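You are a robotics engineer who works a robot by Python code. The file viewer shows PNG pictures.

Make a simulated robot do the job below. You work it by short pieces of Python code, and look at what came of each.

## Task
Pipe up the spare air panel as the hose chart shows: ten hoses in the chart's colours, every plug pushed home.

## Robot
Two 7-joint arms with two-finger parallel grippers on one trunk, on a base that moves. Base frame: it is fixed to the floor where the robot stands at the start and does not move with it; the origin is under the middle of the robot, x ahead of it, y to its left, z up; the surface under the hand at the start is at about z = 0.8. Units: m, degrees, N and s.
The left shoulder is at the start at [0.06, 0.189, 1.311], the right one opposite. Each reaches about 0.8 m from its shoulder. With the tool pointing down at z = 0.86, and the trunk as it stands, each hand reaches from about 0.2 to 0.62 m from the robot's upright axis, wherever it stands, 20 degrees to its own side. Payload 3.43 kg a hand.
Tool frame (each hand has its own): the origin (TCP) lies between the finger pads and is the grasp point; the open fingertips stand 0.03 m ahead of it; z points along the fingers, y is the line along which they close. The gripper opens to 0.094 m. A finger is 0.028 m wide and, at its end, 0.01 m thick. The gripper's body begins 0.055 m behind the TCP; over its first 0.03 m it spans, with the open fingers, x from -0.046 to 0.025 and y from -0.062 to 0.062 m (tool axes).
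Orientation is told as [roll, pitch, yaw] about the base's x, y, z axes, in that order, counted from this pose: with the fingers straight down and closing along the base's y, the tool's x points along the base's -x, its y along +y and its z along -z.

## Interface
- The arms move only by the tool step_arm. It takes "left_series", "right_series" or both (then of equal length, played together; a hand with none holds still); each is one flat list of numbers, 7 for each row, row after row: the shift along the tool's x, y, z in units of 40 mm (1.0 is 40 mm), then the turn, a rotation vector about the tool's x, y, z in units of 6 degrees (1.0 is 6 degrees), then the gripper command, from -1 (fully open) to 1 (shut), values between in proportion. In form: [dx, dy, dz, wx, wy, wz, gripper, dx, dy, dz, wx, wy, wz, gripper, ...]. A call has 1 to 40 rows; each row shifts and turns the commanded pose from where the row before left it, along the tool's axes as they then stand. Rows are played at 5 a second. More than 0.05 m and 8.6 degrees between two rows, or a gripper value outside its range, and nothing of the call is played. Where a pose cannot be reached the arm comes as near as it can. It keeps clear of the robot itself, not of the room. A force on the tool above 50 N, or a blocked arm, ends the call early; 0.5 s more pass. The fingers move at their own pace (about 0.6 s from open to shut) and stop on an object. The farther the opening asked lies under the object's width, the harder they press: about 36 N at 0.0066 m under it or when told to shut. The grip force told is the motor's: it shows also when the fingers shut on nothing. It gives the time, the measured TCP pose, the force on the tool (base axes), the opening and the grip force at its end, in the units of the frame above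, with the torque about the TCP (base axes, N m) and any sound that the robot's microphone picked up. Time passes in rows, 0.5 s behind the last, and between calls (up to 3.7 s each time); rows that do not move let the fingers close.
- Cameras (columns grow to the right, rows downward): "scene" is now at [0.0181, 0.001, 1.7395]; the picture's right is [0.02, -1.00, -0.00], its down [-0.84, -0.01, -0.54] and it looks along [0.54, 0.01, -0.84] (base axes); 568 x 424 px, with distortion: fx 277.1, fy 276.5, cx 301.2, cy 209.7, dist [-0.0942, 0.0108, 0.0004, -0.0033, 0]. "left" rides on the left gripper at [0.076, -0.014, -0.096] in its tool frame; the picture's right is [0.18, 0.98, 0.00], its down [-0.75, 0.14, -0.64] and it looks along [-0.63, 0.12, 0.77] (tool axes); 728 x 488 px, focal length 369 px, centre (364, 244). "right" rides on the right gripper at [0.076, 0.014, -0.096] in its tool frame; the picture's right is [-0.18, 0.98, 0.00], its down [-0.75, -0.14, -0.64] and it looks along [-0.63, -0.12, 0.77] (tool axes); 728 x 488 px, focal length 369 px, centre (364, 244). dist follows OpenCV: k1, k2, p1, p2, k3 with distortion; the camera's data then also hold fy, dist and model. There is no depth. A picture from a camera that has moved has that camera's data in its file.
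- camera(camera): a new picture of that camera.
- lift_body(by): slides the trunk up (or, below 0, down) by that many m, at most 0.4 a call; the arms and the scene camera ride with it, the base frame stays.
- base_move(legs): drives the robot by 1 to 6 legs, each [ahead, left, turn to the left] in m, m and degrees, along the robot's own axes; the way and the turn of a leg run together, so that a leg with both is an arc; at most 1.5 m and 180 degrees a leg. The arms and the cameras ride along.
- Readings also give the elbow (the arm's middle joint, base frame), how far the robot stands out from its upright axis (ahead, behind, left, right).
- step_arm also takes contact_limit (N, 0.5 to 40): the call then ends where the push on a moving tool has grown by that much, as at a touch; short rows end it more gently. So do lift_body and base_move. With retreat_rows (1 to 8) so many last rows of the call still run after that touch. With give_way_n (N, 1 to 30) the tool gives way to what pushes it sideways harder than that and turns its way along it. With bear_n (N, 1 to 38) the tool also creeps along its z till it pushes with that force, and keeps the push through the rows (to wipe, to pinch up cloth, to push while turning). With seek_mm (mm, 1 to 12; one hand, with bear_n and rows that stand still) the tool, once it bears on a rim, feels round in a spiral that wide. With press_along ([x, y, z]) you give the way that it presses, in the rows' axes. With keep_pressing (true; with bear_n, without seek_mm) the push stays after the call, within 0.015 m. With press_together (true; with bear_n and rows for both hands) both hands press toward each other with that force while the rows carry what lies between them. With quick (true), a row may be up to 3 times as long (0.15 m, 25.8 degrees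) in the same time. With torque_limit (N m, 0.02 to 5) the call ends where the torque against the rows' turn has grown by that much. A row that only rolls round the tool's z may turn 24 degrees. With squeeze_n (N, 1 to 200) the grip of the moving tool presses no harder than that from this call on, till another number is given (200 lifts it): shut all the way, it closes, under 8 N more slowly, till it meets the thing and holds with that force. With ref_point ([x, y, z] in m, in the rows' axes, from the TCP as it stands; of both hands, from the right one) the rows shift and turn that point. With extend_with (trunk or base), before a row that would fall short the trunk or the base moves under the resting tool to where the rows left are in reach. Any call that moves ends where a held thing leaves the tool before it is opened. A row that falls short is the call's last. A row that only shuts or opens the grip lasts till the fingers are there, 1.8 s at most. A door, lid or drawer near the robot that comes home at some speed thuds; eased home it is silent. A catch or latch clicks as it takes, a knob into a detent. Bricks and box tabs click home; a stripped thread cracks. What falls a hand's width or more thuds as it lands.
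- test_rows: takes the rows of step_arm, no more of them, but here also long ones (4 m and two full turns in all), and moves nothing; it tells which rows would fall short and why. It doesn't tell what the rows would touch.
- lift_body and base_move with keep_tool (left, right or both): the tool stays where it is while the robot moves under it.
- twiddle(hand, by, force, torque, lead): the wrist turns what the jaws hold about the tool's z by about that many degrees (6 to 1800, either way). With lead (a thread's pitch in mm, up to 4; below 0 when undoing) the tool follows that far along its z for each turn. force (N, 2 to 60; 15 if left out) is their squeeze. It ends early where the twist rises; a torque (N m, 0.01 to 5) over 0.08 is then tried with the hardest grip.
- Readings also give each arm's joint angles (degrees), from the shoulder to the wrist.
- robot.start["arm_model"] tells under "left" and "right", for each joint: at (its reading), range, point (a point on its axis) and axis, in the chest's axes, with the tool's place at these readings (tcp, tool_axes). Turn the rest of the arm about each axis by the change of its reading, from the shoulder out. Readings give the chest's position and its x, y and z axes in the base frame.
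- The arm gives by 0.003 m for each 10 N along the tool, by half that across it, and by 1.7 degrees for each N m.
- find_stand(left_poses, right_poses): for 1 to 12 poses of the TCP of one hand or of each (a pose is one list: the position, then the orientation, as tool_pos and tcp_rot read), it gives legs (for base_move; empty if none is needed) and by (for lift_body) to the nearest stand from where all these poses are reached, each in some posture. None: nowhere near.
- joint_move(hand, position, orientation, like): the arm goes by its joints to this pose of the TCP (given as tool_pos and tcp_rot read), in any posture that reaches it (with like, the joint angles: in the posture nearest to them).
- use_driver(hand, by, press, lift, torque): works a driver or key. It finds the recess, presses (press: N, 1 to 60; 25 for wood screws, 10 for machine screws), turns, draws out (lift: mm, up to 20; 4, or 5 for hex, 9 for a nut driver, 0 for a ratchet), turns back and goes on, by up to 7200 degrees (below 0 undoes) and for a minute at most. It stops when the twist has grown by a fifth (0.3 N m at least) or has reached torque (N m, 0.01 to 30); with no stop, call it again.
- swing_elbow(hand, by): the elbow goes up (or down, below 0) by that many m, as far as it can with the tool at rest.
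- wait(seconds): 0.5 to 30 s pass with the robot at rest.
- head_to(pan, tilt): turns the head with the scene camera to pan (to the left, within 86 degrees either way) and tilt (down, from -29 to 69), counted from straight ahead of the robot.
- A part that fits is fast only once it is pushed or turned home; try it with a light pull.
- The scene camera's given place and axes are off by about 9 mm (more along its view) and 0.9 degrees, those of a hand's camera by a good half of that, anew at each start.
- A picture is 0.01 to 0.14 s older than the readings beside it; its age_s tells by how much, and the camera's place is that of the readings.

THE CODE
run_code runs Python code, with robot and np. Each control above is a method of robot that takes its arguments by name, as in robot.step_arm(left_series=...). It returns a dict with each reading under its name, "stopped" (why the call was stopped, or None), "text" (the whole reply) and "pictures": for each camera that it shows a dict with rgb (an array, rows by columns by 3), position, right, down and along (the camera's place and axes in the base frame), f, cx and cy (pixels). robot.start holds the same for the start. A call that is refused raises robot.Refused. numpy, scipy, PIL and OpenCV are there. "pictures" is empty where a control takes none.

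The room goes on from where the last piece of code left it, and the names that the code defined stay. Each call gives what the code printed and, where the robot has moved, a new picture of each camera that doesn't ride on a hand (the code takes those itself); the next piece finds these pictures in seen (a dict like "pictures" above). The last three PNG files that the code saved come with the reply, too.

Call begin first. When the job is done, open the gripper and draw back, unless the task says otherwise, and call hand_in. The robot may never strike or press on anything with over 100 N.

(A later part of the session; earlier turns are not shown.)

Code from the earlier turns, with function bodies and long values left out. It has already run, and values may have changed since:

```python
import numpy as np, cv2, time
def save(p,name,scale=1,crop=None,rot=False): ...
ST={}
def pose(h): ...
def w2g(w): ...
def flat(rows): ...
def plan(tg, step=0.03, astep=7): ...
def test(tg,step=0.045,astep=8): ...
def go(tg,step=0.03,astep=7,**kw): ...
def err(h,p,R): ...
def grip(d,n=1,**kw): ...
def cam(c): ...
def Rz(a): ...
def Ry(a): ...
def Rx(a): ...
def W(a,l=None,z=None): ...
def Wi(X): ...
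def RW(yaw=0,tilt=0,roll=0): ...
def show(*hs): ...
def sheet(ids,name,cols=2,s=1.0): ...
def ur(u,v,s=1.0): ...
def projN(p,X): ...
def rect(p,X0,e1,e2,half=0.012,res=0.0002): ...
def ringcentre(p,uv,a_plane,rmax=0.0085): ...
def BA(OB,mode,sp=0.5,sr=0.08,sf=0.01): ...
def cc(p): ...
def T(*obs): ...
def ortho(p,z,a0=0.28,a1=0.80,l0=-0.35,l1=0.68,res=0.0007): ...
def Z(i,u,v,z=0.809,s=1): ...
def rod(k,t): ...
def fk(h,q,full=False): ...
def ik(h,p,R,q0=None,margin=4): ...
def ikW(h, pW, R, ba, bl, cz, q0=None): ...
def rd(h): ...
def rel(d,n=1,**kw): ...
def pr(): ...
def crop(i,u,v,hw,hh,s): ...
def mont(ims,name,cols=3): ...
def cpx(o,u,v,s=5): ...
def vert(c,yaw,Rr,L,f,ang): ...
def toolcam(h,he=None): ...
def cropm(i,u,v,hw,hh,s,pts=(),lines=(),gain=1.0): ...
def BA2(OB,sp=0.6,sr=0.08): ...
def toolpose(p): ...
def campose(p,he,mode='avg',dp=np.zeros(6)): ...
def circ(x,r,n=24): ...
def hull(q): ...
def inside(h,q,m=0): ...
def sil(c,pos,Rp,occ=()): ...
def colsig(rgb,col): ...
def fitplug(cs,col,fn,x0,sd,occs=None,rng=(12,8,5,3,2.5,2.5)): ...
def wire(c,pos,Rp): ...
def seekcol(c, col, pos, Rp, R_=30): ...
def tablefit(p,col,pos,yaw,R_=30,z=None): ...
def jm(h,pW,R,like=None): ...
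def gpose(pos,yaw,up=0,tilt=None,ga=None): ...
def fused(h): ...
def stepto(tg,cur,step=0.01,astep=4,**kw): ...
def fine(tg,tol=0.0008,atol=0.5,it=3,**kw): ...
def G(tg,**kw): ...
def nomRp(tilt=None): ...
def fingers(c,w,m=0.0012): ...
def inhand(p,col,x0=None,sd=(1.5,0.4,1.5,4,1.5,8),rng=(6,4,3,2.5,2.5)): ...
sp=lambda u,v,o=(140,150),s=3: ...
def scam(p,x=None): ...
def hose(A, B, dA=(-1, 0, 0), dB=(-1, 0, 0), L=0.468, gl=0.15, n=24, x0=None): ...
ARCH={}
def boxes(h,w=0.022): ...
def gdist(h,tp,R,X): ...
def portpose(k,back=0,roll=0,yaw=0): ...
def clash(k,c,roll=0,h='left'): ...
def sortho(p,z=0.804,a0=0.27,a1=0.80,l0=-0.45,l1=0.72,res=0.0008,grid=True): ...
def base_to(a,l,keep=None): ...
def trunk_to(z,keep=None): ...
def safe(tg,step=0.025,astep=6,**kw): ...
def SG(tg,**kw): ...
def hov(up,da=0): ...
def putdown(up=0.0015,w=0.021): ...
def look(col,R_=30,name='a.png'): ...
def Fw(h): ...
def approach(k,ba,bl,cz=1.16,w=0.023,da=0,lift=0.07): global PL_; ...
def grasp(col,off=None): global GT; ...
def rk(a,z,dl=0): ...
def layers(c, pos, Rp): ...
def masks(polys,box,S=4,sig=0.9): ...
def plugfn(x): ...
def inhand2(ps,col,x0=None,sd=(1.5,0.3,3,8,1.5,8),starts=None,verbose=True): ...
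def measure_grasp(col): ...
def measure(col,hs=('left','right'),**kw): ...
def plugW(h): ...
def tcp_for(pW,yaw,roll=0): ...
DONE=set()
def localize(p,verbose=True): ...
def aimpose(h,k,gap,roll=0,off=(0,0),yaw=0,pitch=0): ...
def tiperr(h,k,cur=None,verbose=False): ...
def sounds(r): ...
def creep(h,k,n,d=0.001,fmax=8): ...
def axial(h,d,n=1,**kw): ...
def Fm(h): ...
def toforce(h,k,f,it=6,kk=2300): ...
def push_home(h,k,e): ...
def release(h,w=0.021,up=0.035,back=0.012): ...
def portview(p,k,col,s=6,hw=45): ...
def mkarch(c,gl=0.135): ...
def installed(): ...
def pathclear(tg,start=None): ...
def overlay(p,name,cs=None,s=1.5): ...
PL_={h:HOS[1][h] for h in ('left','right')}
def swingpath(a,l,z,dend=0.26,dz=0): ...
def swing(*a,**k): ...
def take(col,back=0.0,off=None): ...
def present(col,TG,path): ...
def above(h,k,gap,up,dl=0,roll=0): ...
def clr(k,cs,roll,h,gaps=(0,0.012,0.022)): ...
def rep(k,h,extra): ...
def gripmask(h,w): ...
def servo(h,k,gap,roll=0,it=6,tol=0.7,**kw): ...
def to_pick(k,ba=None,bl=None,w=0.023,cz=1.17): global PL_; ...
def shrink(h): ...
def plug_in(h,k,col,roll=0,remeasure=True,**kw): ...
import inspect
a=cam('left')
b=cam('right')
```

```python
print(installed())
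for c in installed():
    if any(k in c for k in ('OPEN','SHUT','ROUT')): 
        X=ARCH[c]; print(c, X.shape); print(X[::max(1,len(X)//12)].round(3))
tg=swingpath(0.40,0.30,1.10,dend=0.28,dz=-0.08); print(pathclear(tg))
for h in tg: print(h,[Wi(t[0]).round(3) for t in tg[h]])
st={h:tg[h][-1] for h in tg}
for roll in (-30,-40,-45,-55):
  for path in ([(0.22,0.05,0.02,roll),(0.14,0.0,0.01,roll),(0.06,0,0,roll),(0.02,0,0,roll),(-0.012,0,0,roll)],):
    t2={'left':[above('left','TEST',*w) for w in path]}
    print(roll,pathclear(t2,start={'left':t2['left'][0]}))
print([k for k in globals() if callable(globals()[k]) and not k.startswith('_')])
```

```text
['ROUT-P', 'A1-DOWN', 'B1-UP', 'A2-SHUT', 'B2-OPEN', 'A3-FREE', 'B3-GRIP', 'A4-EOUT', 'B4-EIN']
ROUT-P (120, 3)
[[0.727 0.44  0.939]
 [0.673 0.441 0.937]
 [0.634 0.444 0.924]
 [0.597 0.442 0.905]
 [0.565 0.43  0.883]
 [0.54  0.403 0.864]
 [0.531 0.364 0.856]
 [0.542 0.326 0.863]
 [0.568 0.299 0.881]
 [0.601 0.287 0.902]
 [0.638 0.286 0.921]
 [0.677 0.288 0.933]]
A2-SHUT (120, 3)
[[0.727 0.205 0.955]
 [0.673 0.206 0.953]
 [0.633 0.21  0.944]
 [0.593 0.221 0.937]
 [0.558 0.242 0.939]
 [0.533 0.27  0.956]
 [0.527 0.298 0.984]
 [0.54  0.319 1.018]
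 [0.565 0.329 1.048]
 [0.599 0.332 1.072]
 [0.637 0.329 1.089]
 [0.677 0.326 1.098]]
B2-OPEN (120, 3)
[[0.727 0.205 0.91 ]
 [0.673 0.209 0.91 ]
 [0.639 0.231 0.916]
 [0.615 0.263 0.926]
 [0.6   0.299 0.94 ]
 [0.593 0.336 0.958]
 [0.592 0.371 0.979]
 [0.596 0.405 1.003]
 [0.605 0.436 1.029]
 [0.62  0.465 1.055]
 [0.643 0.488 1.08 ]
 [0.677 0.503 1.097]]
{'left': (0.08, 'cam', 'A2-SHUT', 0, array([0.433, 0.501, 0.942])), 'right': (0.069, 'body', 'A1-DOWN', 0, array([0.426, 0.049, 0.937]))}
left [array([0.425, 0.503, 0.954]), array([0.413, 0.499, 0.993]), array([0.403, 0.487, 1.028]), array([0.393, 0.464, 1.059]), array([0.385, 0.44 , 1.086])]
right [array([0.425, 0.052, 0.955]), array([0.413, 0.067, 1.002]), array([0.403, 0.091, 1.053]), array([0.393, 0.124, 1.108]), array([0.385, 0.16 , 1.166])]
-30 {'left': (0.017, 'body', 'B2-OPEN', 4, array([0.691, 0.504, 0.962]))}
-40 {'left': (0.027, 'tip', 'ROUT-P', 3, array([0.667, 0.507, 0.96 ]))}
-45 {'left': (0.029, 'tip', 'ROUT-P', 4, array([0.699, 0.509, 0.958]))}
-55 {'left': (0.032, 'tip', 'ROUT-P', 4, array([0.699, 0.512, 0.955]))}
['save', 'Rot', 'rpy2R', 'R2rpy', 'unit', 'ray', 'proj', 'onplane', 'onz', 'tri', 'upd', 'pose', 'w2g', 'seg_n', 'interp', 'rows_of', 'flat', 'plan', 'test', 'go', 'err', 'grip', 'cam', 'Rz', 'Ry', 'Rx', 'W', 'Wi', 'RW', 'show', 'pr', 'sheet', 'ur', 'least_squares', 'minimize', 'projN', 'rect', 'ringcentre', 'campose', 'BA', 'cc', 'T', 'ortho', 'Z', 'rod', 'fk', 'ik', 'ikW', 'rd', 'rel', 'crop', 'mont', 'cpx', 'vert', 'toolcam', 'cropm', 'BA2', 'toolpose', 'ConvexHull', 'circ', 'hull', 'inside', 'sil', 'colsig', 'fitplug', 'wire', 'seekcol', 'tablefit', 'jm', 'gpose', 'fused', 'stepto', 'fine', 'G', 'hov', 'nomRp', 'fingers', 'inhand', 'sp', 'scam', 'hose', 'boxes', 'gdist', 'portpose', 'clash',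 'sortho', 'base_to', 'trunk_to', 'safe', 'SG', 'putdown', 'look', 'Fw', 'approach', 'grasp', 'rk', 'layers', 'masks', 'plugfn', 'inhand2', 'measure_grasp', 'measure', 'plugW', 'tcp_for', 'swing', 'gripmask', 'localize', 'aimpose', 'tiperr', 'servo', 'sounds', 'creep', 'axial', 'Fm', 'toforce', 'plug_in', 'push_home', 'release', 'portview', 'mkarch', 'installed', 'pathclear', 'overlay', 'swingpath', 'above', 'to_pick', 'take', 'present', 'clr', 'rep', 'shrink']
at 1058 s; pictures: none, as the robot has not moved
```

```python
swing(0.40,0.30,1.10,dend=0.28,dz=-0.08); show()
a=cam('left');b=cam('right'); sheet([a['id'],b['id']],'b.png'); save(cam('scene'),'c.png',2)
```

```text
swing clear {'left': (0.08, 'cam', 'A2-SHUT', 0, array([0.433, 0.501, 0.942])), 'right': (0.069, 'body', 'A1-DOWN', 0, array([0.426, 0.049, 0.937]))}
left W [0.3844 0.4398 1.0858] rpy [ -0.2 -24.9   0.2] F [ 0.2 -0.5 -0.3] w 0.0145 gf 36.6 j [-3.3, 1.9, 22.5, 116.1, -6.5, 14.5, 10.0]
right W [0.3855 0.1607 1.169 ] rpy [  0.2 -25.   -0.3] F [-0.3 -0.5  0.2] w 0.0148 gf 35.9 j [-14.8, -5.6, 23.6, 103.6, -10.5, 34.5, 21.8]
at 1062 s; pictures: scene, b.png, c.png
```

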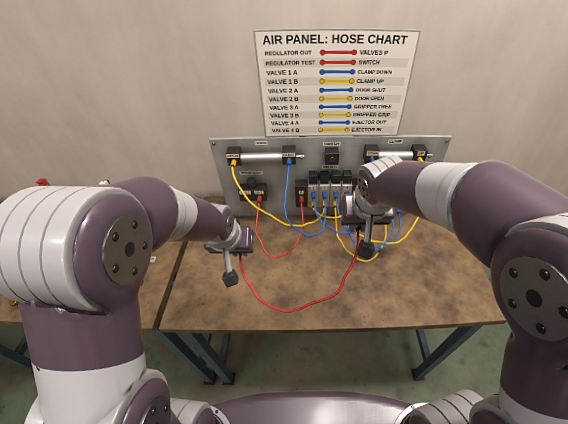

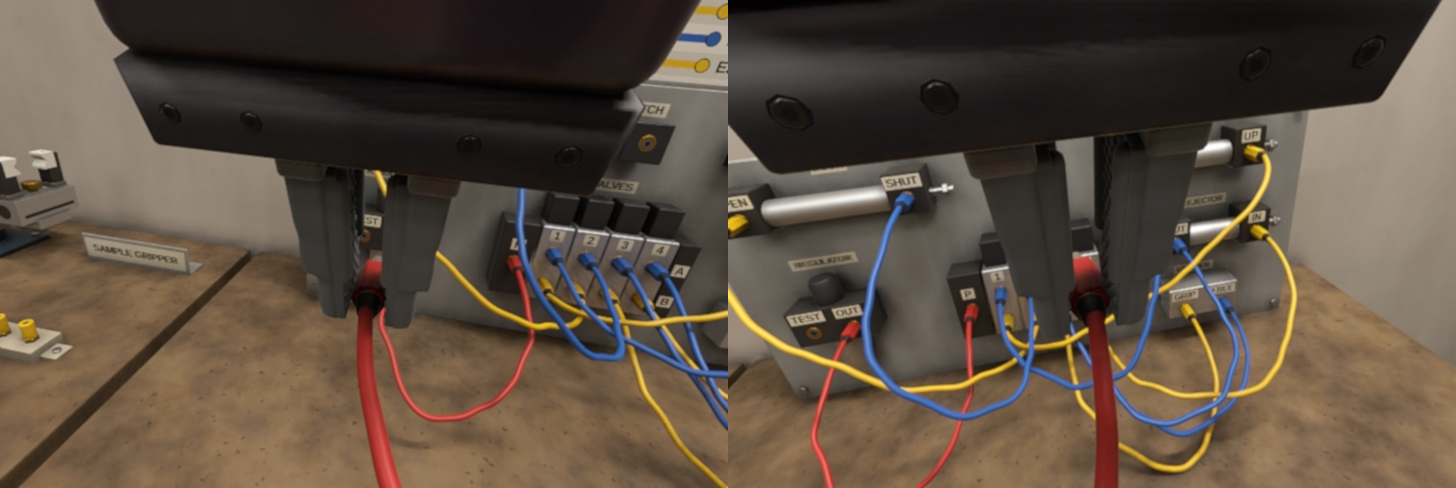

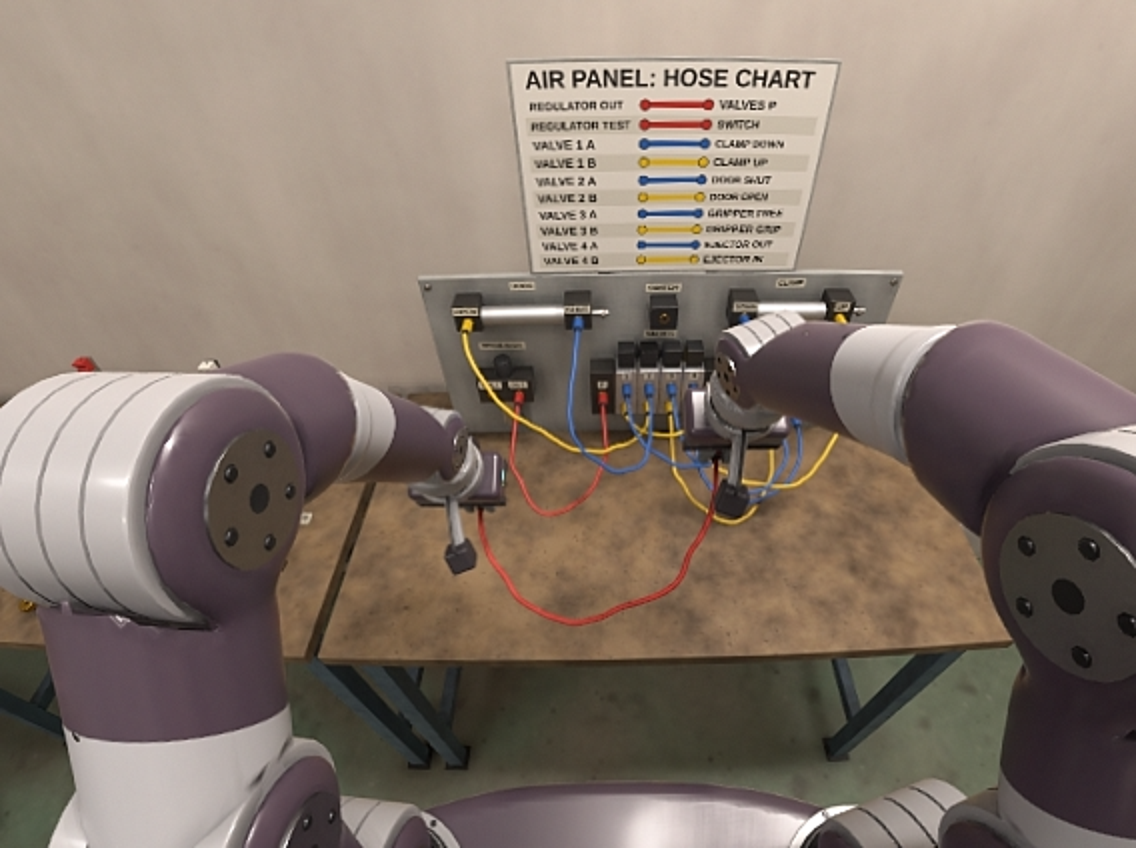

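```python
base_to(-0.04,0.31); base_to(0.07,0.31); show()
trunk_to(1.16,keep='both'); show()
ims=measure('red'); mont(ims,'a.png',2)
roll=-40
path={'left':[(0.16,0.05,0.01,roll/2),(0.14,0.0,0.005,roll),(0.06,0,0,roll),(0.025,0,0,roll)],
      'right':[(0.16,0.03,0.02,0),(0.14,0.02,0.025,0),(0.08,0.02,0.025,0),(0.06,0.02,0.025,0)]}
TG={'left':'TEST','right':'SW'}
tg={h:[above(h,TG[h],*w) for w in path[h]] for h in TG}; print(pathclear(tg))
for h in tg: print(h,[Wi(t[0]).round(3) for t in tg[h]])
try:
    print(test(tg))
except Exception as e: print('test',e)
save(cam('scene'),'c.png',2)
```

```text
base None [-0.0384  0.3133  1.1685] -18.3
base None [0.0695 0.3126 1.1689] -17.9
left W [0.5172 0.4892 1.0851] rpy [ -0.1 -25.1   1.4] F [-0.5 -0.3  0.2] w 0.0145 gf 36.4 j [-3.3, 1.8, 22.5, 116.2, -6.6, 14.5, 10.2]
right W [0.5223 0.2104 1.1704] rpy [ -0.1 -25.2   1.3] F [-0.3  0.2 -0.2] w 0.0148 gf 36.1 j [-14.9, -5.8, 23.6, 103.8, -10.8, 34.4, 21.8]
left W [0.5172 0.4892 1.0851] rpy [ -0.1 -25.1   1.4] F [-0.5 -0.3  0.2] w 0.0145 gf 36.4 j [-3.3, 1.8, 22.5, 116.2, -6.6, 14.5, 10.2]
right W [0.5223 0.2104 1.1704] rpy [ -0.1 -25.2   1.3] F [-0.3  0.2 -0.2] w 0.0148 gf 36.1 j [-14.9, -5.8, 23.6, 103.8, -10.8, 34.4, 21.8]
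left 1025 w 0.0145 f,l,u,pitch,yaw,roll [ 17.1   0.1 -26.1  -0.1   0.1  -2.8] tip [ 41.1   0.1 -26.2] cost 0.125 sd [0.1 0.  0.1 0.2 0.1 0.6]
right 1026 w 0.0148 f,l,u,pitch,yaw,roll [ 16.7  -0.1 -25.8  -0.5   0.1   4.8] tip [ 40.7  -0.  -26. ] cost 0.192 sd [0.1 0.  0.1 0.1 0.1 0.4]
{'left': (0.027, 'tip', 'ROUT-P', 3, array([0.661, 0.507, 0.959])), 'right': (0.096, 'tip', 'A2-SHUT', 3, array([0.626, 0.211, 1.145]))}
left [array([0.526, 0.509, 1.014]), array([0.546, 0.512, 0.959]), array([0.626, 0.507, 0.959]), array([0.661, 0.507, 0.959])]
right [array([0.526, 0.206, 1.155]), array([0.546, 0.211, 1.145]), array([0.606, 0.211, 1.145]), array([0.626, 0.211, 1.145])]
every row is in reach
at 1066 s; pictures: scene, a.png, c.png
```

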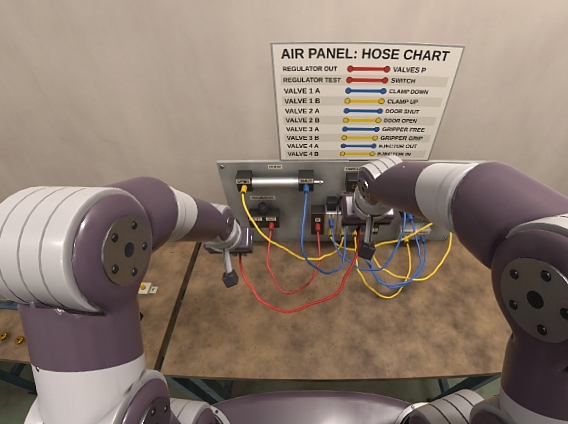

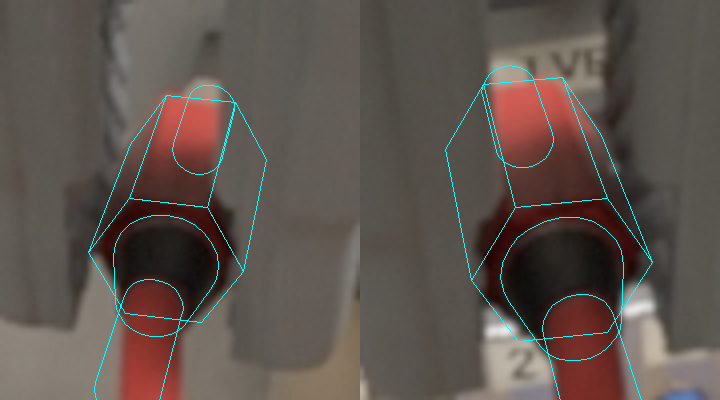

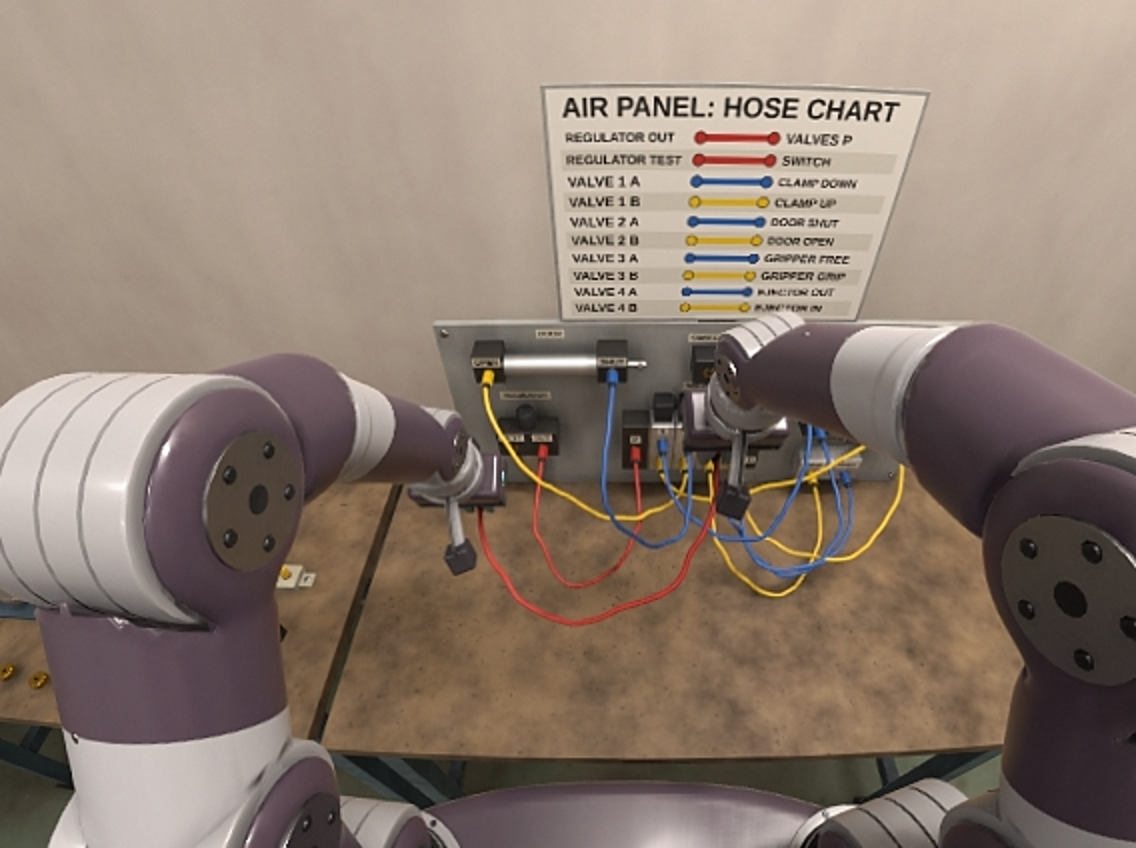

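```python
safe({h:tg[h][:2] for h in tg},step=0.012,contact_limit=5); show()
a=cam('left');b=cam('right'); sheet([a['id'],b['id']],'b.png'); save(cam('scene'),'c.png',3,crop=(130,130,470,360))
```

```text
left W [0.5456 0.5131 0.9586] rpy [-42.7 -19.   17. ] F [0.2 0.7 0.7] w 0.0145 gf 35.8 j [20.9, 11.7, 66.8, 73.5, 76.9, 45.6, -77.4]
right W [0.5468 0.2102 1.1429] rpy [ -0.3 -25.5   0.3] F [ 0.7 -0.1  0.6] w 0.0148 gf 36.2 j [-14.2, -0.7, 25.6, 100.8, -12.6, 30.1, 24.0]
at 1071 s; pictures: scene, b.png, c.png
```

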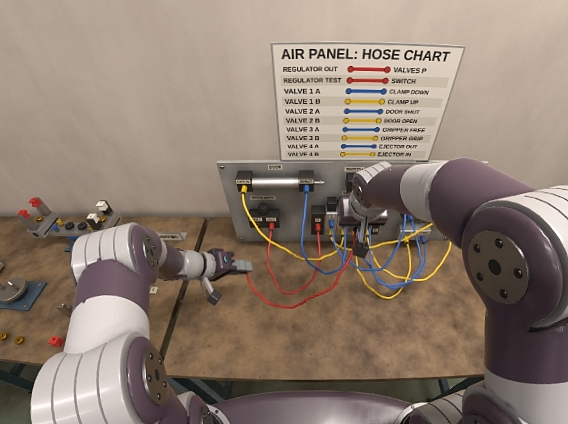

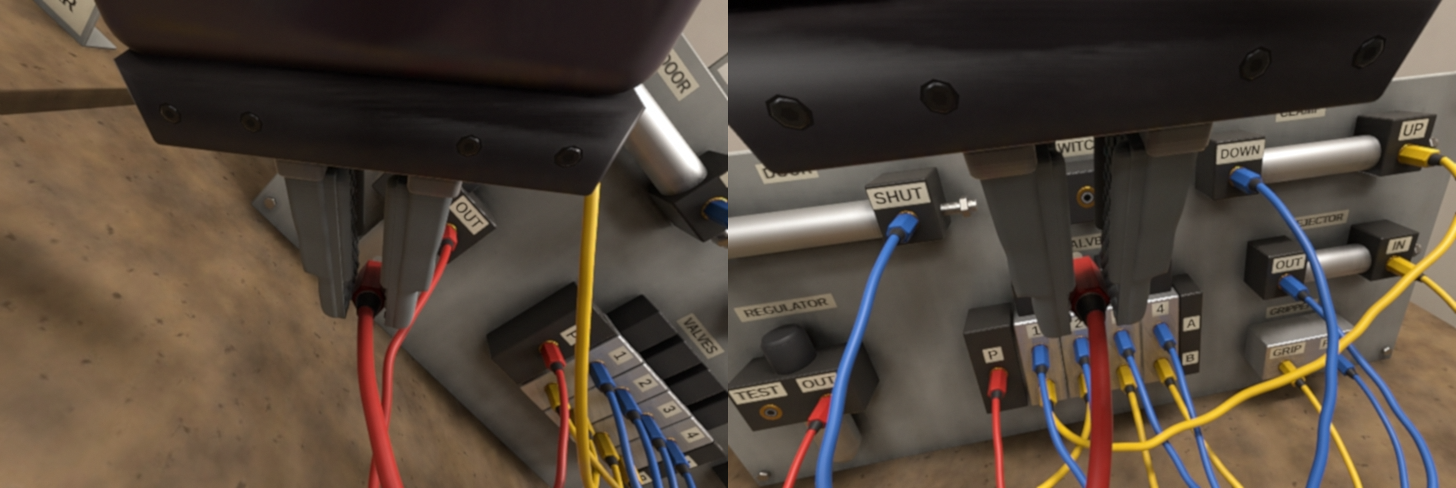

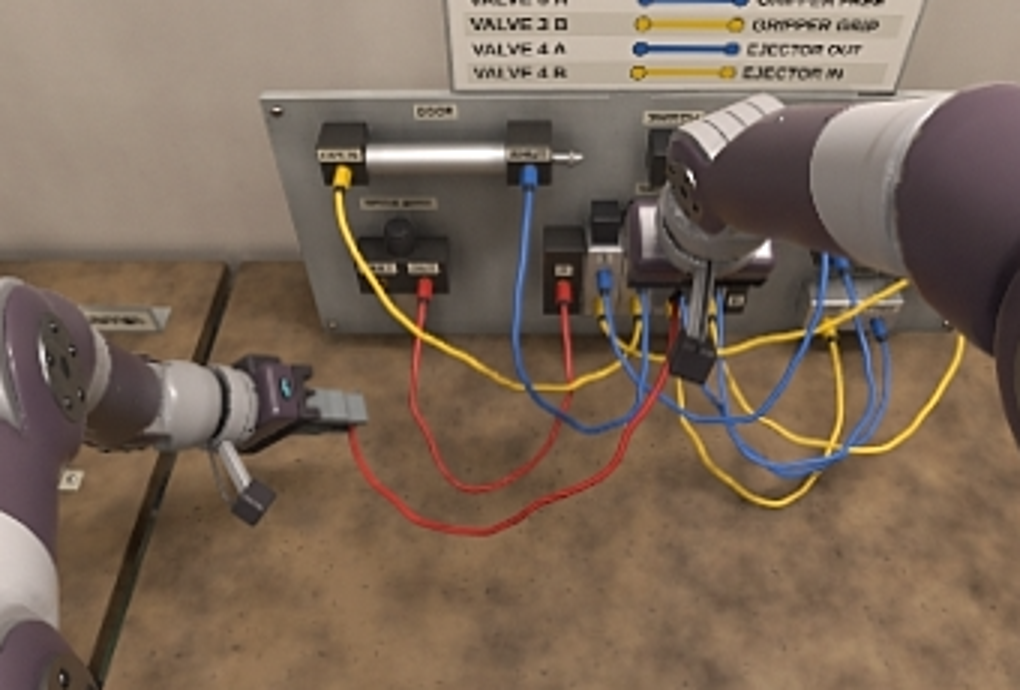

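```python
print([ (k,ST[k]) for k in ST if 'elbow' in k])
safe({h:tg[h][2:] for h in tg},step=0.008,contact_limit=4); show()
a=cam('left');b=cam('right'); sheet([a['id'],b['id']],'b.png'); save(cam('scene'),'c.png',3,crop=(130,130,470,360))
```

```text
[('left_elbow', [0.4731, 0.443, 1.3233]), ('right_elbow', [0.2598, 0.0698, 1.4613])]
left W [0.6614 0.5051 0.9598] rpy [-42.6 -18.9  17. ] F [ 0.3  0.2 -0.7] w 0.0145 gf 35.5 j [14.9, 35.3, 48.4, 54.4, 68.1, 46.4, -57.7]
right W [0.6269 0.2083 1.1462] rpy [  0.4 -25.2  -0. ] F [ 0.3 -0.4 -0.4] w 0.0148 gf 35.8 j [-11.1, 14.6, 20.3, 84.0, -7.8, 36.3, 16.8]
at 1076 s; pictures: scene, b.png, c.png
```

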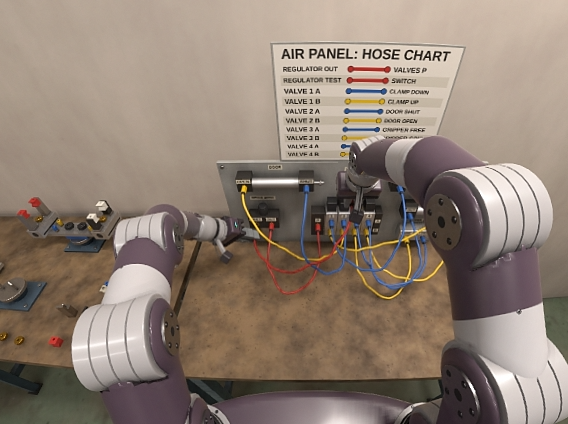

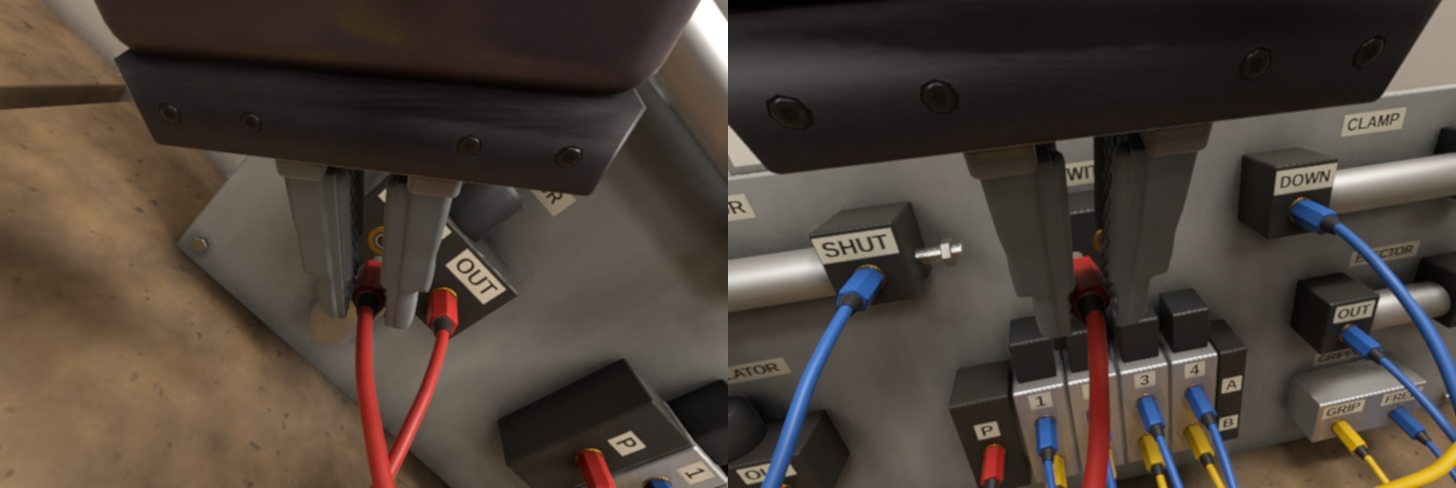

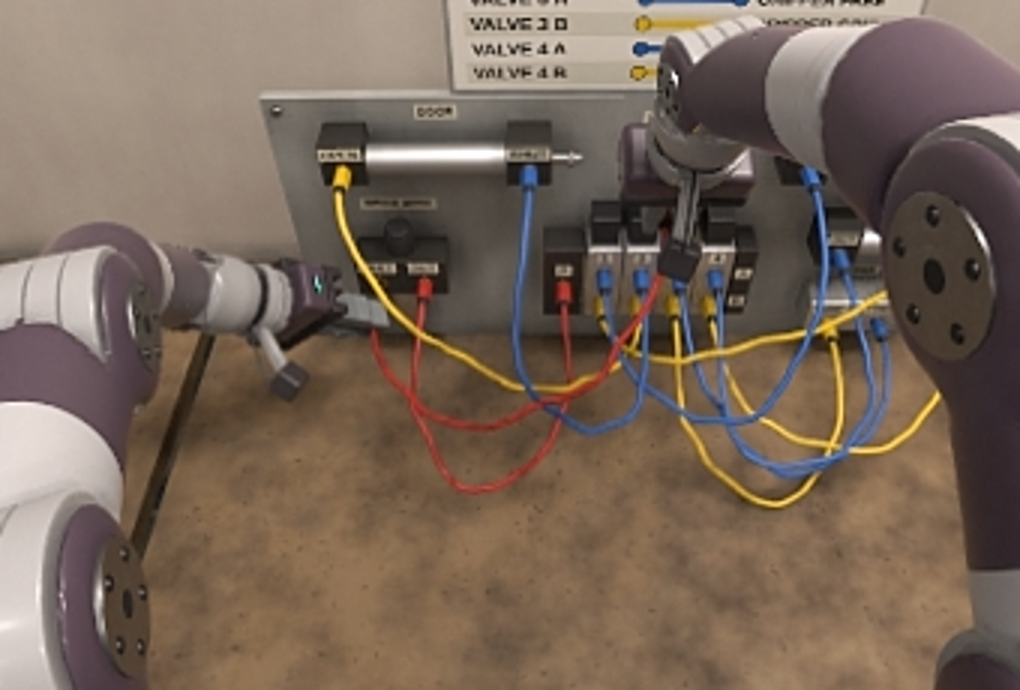

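```python
ims=measure('red',['left']); shrink('left')
p=cam('left'); cur=localize(p,verbose=True); print(tiperr('left','TEST',cur)); print(tiperr('left','TEST',pose('left')))
try:
    im=portview(p,'TEST','red'); mont([im],'a.png',1)
except Exception as e: print(e)
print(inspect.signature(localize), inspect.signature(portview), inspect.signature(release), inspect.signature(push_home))
```

```text
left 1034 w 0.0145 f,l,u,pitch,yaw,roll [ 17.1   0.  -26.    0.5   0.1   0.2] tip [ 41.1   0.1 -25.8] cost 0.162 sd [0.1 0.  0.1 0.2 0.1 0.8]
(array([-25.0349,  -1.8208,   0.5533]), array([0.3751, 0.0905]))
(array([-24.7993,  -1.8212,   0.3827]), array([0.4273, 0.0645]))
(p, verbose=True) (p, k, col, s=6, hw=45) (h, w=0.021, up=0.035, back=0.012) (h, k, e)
at 1076 s; pictures: a.png
```

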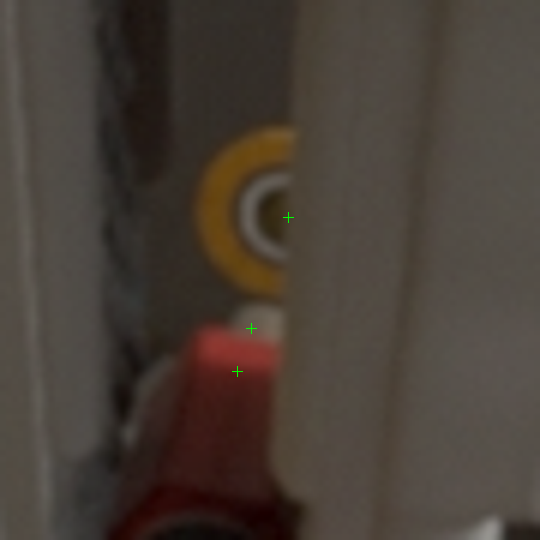

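```python
r=plug_in('left','TEST','red',roll=-40,remeasure=False); print(r); show()
a=cam('left');b=cam('right'); sheet([a['id'],b['id']],'b.png')
```

```text
left TEST tip [-25.   -1.8   0.6] ang [0.4 0.1] F [ 0.3  0.2 -0.7]
  left TEST tip [-3.3 -1.1 -1.1] ang [-0.2  0.1] F [0.3 0.7 0.1]
  left TEST tip [-3.7  0.2  0.5] ang [-0.2  0.1] F [ 0.3  0.  -0.3]
   tip [ 1.3 -1.1  0.1] F [-1.9 -1.5  1.2] 
   tip [ 2.1 -1.4  0.1] F [-3.8 -1.1  1.1] 0.0145 []
   tip [ 4.1 -0.5  0.4] F [-2.7 -1.3  0.4] 0.0145 []
   tip [ 6.  -1.2 -0. ] F [-6.2 -0.9  0.7] 0.0145 []
   tip [ 5.8 -0.6  0.1] F [-9.  -0.9  1. ] 0.0145 []
   tip [ 6.4 -0.7  0.7] F [-11.7  -1.    2.4] 0.0145 []
   tip [ 9.8 -0.1  1.1] F [-10.3  -0.9   1.9] 0.0145 []
   tip [11.5 -1.  -0.1] F [-9.8 -1.   1.9] 0.0145 ['heard: snap']
   tip [10.7 -0.6 -0.5] F [-12.7  -0.8   2. ] 0.0145 []
   tip [11.1 -0.8 -0.5] F [-16.4  -0.9   2. ] 0.0145 []
   tip [11.2 -0.8  0.2] F [-3.2  0.5  0.6] 0.0145 []
   tip [11.1 -0.6 -0.2] F [ 2.2 -1.1  0.2] 0.0145 []
   tip [10.5 -0.5  0.2] F [ 4.6 -1.4 -0.1] 0.0145 []
   tip [10.8 -0.3 -0.5] F [ 0.4 -1.4  0.9] 0.0145 []
TEST {'snap': True, 'depth': 11.1, 'F': -16.4, 'pull': 4.6, 'depth_pull': 10.5}
None
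left W [0.6966 0.5072 0.9587] rpy [-43.4 -18.7  16.5] F [-0.8 -1.6 -0.5] w 0.0145 gf 35.7 j [14.3, 45.8, 39.9, 46.5, 63.6, 49.4, -50.5]
right W [0.6257 0.2084 1.1468] rpy [  0.4 -25.4   0.1] F [ 0.3 -0.4  0.4] w 0.0148 gf 36.2 j [-11.2, 14.5, 20.4, 84.0, -7.8, 36.2, 16.8]
at 1095 s; pictures: scene, b.png
```

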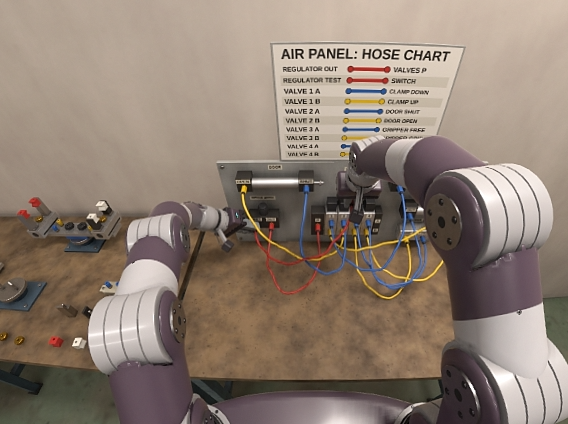

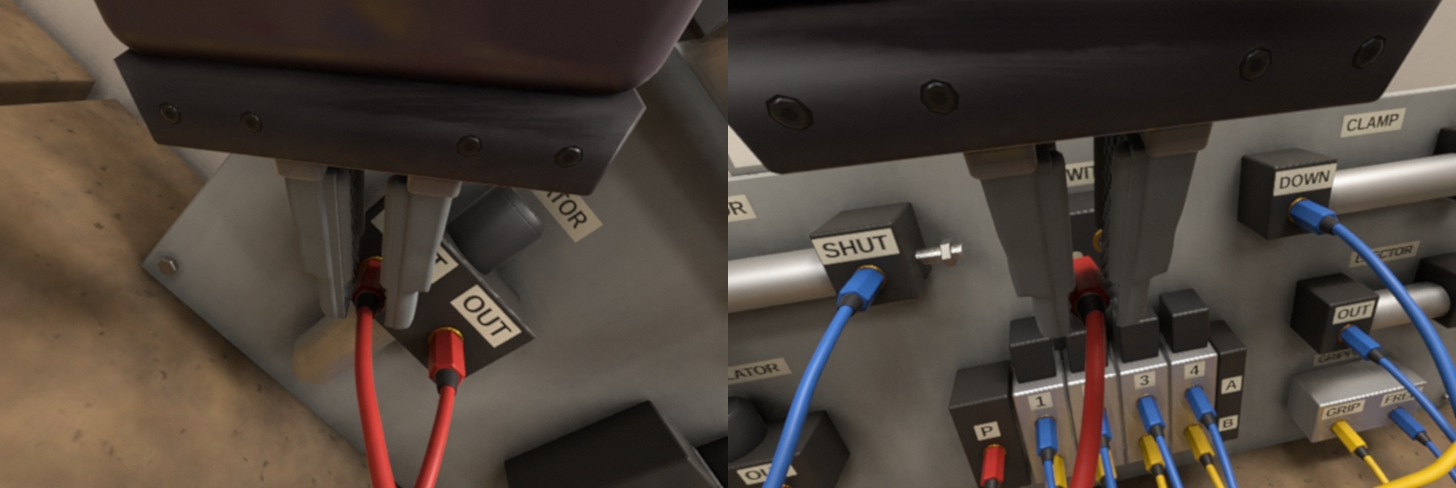

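```python
p0,R0=pose('left'); u=W(0,np.sin(np.radians(40)),np.cos(np.radians(40))); 
for up,back in ((0.035,0.012),(0.025,0.012),(0.02,0.02)):
    t={'left':[(p0+u*up+W(-back,0,0),R0),(p0+u*up+W(-back-0.05,0.04,-0.005),R0),(p0+u*up+W(-back-0.13,0.07,0.02),R0)]}
    print(up,back,pathclear(t))
import dis
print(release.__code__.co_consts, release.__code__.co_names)
```

```text
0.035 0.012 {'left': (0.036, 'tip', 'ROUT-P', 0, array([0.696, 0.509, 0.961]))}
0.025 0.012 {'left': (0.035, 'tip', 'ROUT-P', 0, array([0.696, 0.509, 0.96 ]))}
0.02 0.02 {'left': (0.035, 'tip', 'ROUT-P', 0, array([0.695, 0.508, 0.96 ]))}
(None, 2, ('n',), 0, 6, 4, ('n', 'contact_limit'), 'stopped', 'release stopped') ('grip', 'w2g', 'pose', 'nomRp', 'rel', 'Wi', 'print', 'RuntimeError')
at 1095 s; pictures: none, as the robot has not moved
```

```python
release('left'); show()
a=cam('left'); 
p1,R1=pose('left')
t={'left':[(p1+W(-0.05,0.03,-0.003),R1),(p1+W(-0.10,0.04,0.01),R1)]}; print(pathclear(t)); safe(t,step=0.012,contact_limit=4); show()
b=cam('left'); sheet([a['id'],b['id']],'b.png'); save(cam('scene'),'c.png',3,crop=(130,130,470,360))
```

```text
left W [0.6869 0.5294 0.9874] rpy [-59.9 -28.7  51. ] F [ 0.   0.5 -0.9] w 0.0214 gf 0.1 j [17.0, 40.6, 40.3, 49.9, 61.1, 51.5, -49.9]
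right W [0.6259 0.2084 1.1468] rpy [-16.5 -54.5  21.5] F [ 0.1  0.1 -0.6] w 0.0148 gf 36.1 j [-11.1, 14.6, 20.4, 84.0, -7.7, 36.2, 16.7]
{'left': (0.066, 'tip', 'ROUT-P', 0, array([0.681, 0.533, 0.987]))}
left W [0.6062 0.5264 1.0581] rpy [-60.  -28.7  51. ] F [-0.3 -0.3  0.2] w 0.0214 gf 0.1 j [19.8, 14.2, 49.5, 69.9, 61.9, 52.0, -54.3]
right W [0.6258 0.2082 1.1468] rpy [-16.5 -54.5  21.5] F [ 0.6 -0.4 -0.2] w 0.0148 gf 35.9 j [-11.1, 14.7, 20.3, 83.9, -7.7, 36.2, 16.7]
at 1102 s; pictures: scene, b.png, c.png
```

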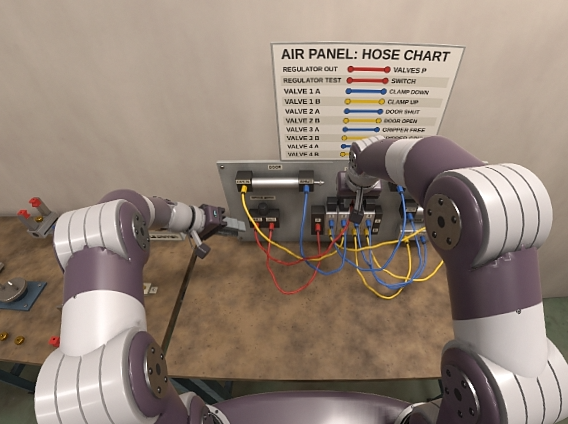

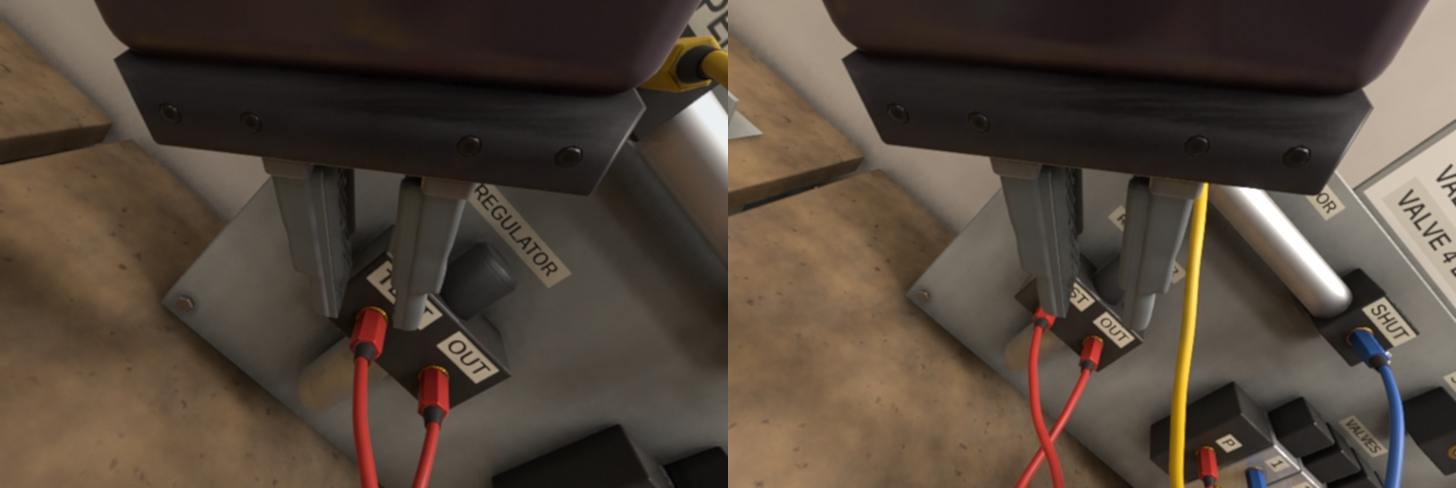

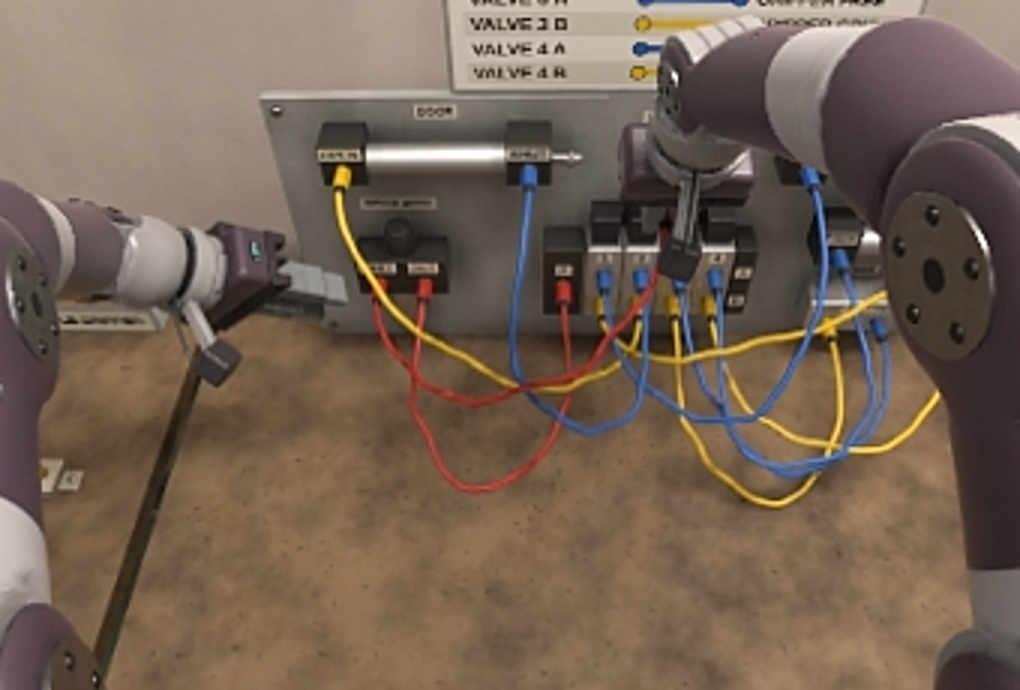

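```python
import types, dis
def gl(code):
    s={i.argval for i in dis.get_instructions(code) if i.opname in('LOAD_GLOBAL','LOAD_NAME')}
    for k in code.co_consts:
        if isinstance(k,types.CodeType): s|=gl(k)
    return s
_sus={'R0','p0','u','t','p1','R1','path','roll','TG','tg','st','t2','ims','a','b','r','cur','p','im','X','c','f','up','back','h','w','k','e'}
for _k,_f in list(globals().items()):
    if isinstance(_f,types.FunctionType) and _f.__globals__ is globals():
        _s=gl(_f.__code__)&_sus
        if _s: print(_k,_s)
R0=np.diag([-1.,1.,-1.])
show()
print(pathclear({'left':[pose('left')]}))
print(ST['left_tcp_rot'] if 'left_tcp_rot' in ST else list(ST))
```

```text
rpy2R {'R0'}
R2rpy {'R0'}
RW {'R0'}
show {'R0'}
portpose {'R0'}
tcp_for {'R0'}
left W [0.6062 0.5264 1.0581] rpy [-42.9 -18.9  16.3] F [-0.3 -0.3  0.2] w 0.0214 gf 0.1 j [19.8, 14.2, 49.5, 69.9, 61.9, 52.0, -54.3]
right W [0.6258 0.2082 1.1468] rpy [  0.4 -25.4   0.1] F [ 0.6 -0.4 -0.2] w 0.0148 gf 35.9 j [-11.1, 14.7, 20.3, 83.9, -7.7, 36.2, 16.7]
{'left': (0.019, 'tip', 'B2-OPEN', 0, array([0.606, 0.526, 1.058]))}
[-42.9, -18.9, -2.2]
at 1102 s; pictures: none, as the robot has not moved
```

```python
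pa,Ra=pose('left')
t={'left':[(pa+W(-0.04,0.03,0.0),Ra),(pa+W(-0.09,0.04,0.04),Ra)]}; print(pathclear(t)); safe(t,step=0.012,contact_limit=4); show()
t={'right':[above('right','SW',0.035,0.005,0.005),above('right','SW',0.02,0)]}; print(pathclear(t)); safe(t,step=0.008,contact_limit=4); show()
a=cam('left');b=cam('right'); sheet([a['id'],b['id']],'b.png'); save(cam('scene'),'c.png',3,crop=(130,130,470,360))
```

```text
{'left': (0.023, 'tip', 'B2-OPEN', 0, array([0.6  , 0.531, 1.058]))}
left W [0.5146 0.5667 1.0976] rpy [-42.8 -18.8  16.2] F [-0.2  0.7 -0.5] w 0.0214 gf 0.0 j [31.2, 9.2, 33.6, 99.3, 61.6, 54.8, -68.0]
right W [0.6256 0.2088 1.1471] rpy [  0.4 -25.4   0.1] F [-0.5  0.2 -0.1] w 0.0148 gf 35.5 j [-11.1, 11.1, 30.1, 78.4, -7.8, 35.6, 16.8]
{'right': (0.1, 'tip', 'A2-SHUT', 0, array([0.631, 0.205, 1.144]))}
left W [0.5148 0.5666 1.0979] rpy [-42.8 -18.8  16.2] F [-0.3 -0.2  0. ] w 0.0214 gf 0.0 j [31.2, 9.0, 33.6, 99.4, 61.6, 54.8, -68.0]
right W [0.6683 0.185  1.1253] rpy [ -0.3 -25.8  -0.1] F [ 0.  -0.3 -0.6] w 0.0148 gf 36.6 j [-7.4, 20.3, 28.1, 70.8, -6.4, 35.5, 12.5]
at 1111 s; pictures: scene, b.png, c.png
```

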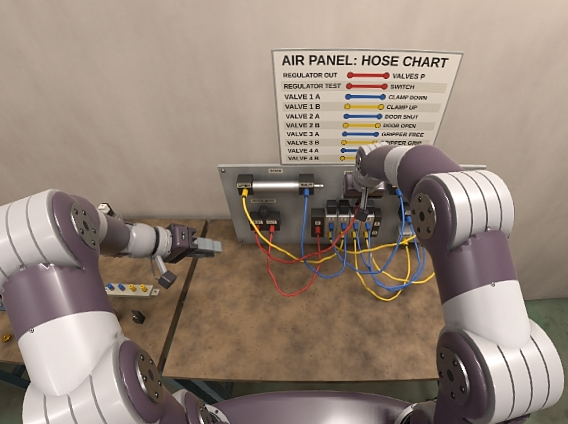

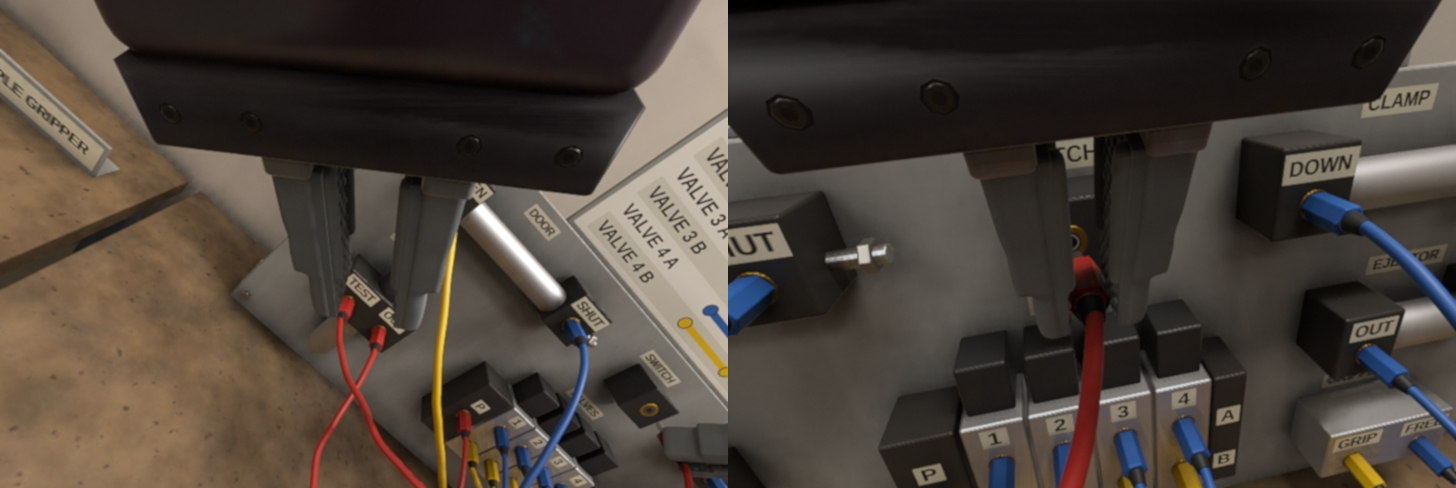

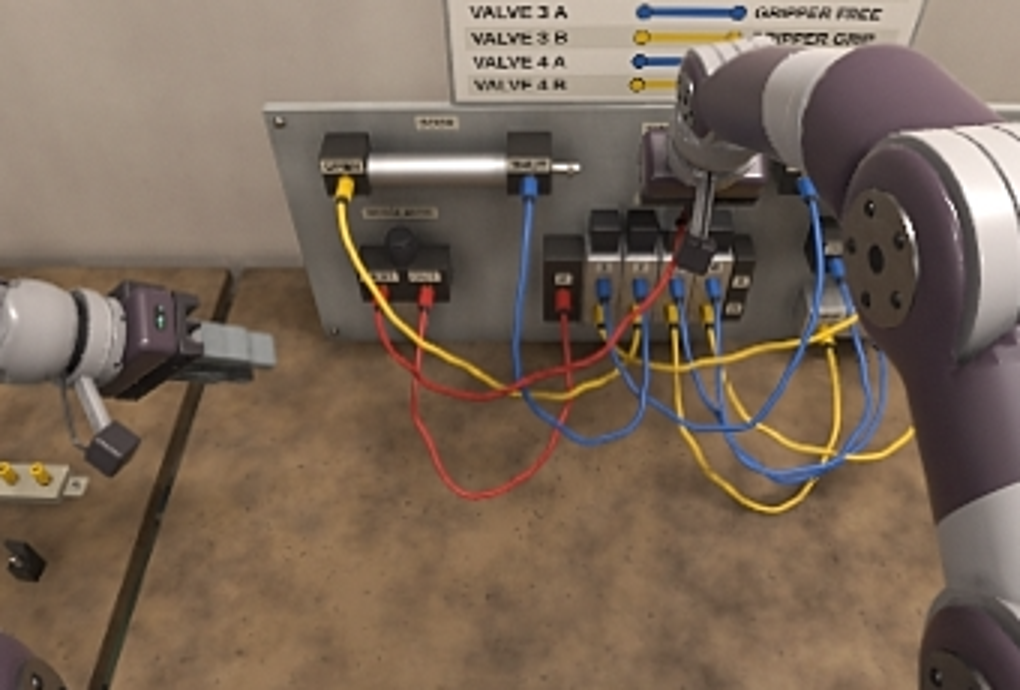

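```python
plug_in('right','SW','red'); show()
a=cam('left');b=cam('right'); sheet([a['id'],b['id']],'b.png')
```

```text
right 1061 w 0.0148 f,l,u,pitch,yaw,roll [ 16.7  -0.1 -25.7   0.4  -0.    5.2] tip [ 40.7  -0.1 -25.5] cost 0.203 sd [0.1 0.  0.1 0.1 0.1 0.4]
  right SW tip [-18.2  -1.6   0.4] ang [-0.3  0.9] F [ 0.  -0.3 -0.6]
  right SW tip [-3.9  2.4 -0.4] ang [ 0.2 -0. ] F [-0.5  0.7 -0.9]
  right SW tip [-5.8  0.   0.3] ang [0.2 0. ] F [-0.9 -0.5 -0.4]
   tip [ 1.9 -1.4 -0.8] F [-2.6 -0.7 -1.7] 
   tip [ 2.3 -0.6 -0.6] F [-4.3 -1.2 -1.3] 0.0148 []
   tip [ 5.8 -0.  -0.8] F [-3.9 -1.2 -0.8] 0.0148 []
   tip [ 4.9 -0.1 -0.1] F [-6.9 -1.  -1.9] 0.0148 []
   tip [ 6.7 -0.3 -0.1] F [-9.2 -2.3 -1.1] 0.0148 []
   tip [ 7.5 -0.3 -0.6] F [-12.6  -2.6  -0.4] 0.0148 []
   tip [11.5 -1.1 -0.3] F [-9.9 -1.5 -0.7] 0.0148 ['heard: snap']
   tip [12.3 -0.9 -0.9] F [-11.1  -1.5   0.4] 0.0148 []
   tip [11.8 -1.6 -1.1] F [-15.6  -1.2   0.6] 0.0148 []
   tip [12.2 -0.9 -0.6] F [-4.1  0.3  0.1] 0.0148 []
   tip [12.5 -1.1 -0.5] F [ 5.7  1.1 -2.5] 0.0148 []
   tip [12.6 -1.1 -0.5] F [ 4.8 -0.3 -3.2] 0.0148 []
   tip [12.5 -1.  -0.5] F [ 2.4  0.4 -0.8] 0.0148 []
   tip [12.5 -1.1 -0.5] F [ 2.   0.9 -0. ] 0.0148 []
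   tip [11.8 -1.3 -0. ] F [-2.8  1.1 -1.3] 0.0148 []
   tip [12.  -1.  -0.2] F [-0.9 -0.6 -2.9] 0.0148 []
SW {'snap': True, 'depth': 11.8, 'F': -15.6, 'pull': 2.4, 'depth_pull': 12.5}
left W [0.5149 0.5666 1.0977] rpy [-42.8 -18.8  16.2] F [ 0.8  0.4 -0.2] w 0.0214 gf 0.0 j [31.2, 9.0, 33.6, 99.4, 61.6, 54.8, -68.0]
right W [0.6991 0.1844 1.1247] rpy [  0.1 -24.6   0.1] F [-0.8  0.2 -3.2] w 0.0148 gf 35.8 j [-6.7, 28.6, 23.5, 62.3, -4.4, 41.1, 9.8]
at 1131 s; pictures: scene, c.png, b.png
```

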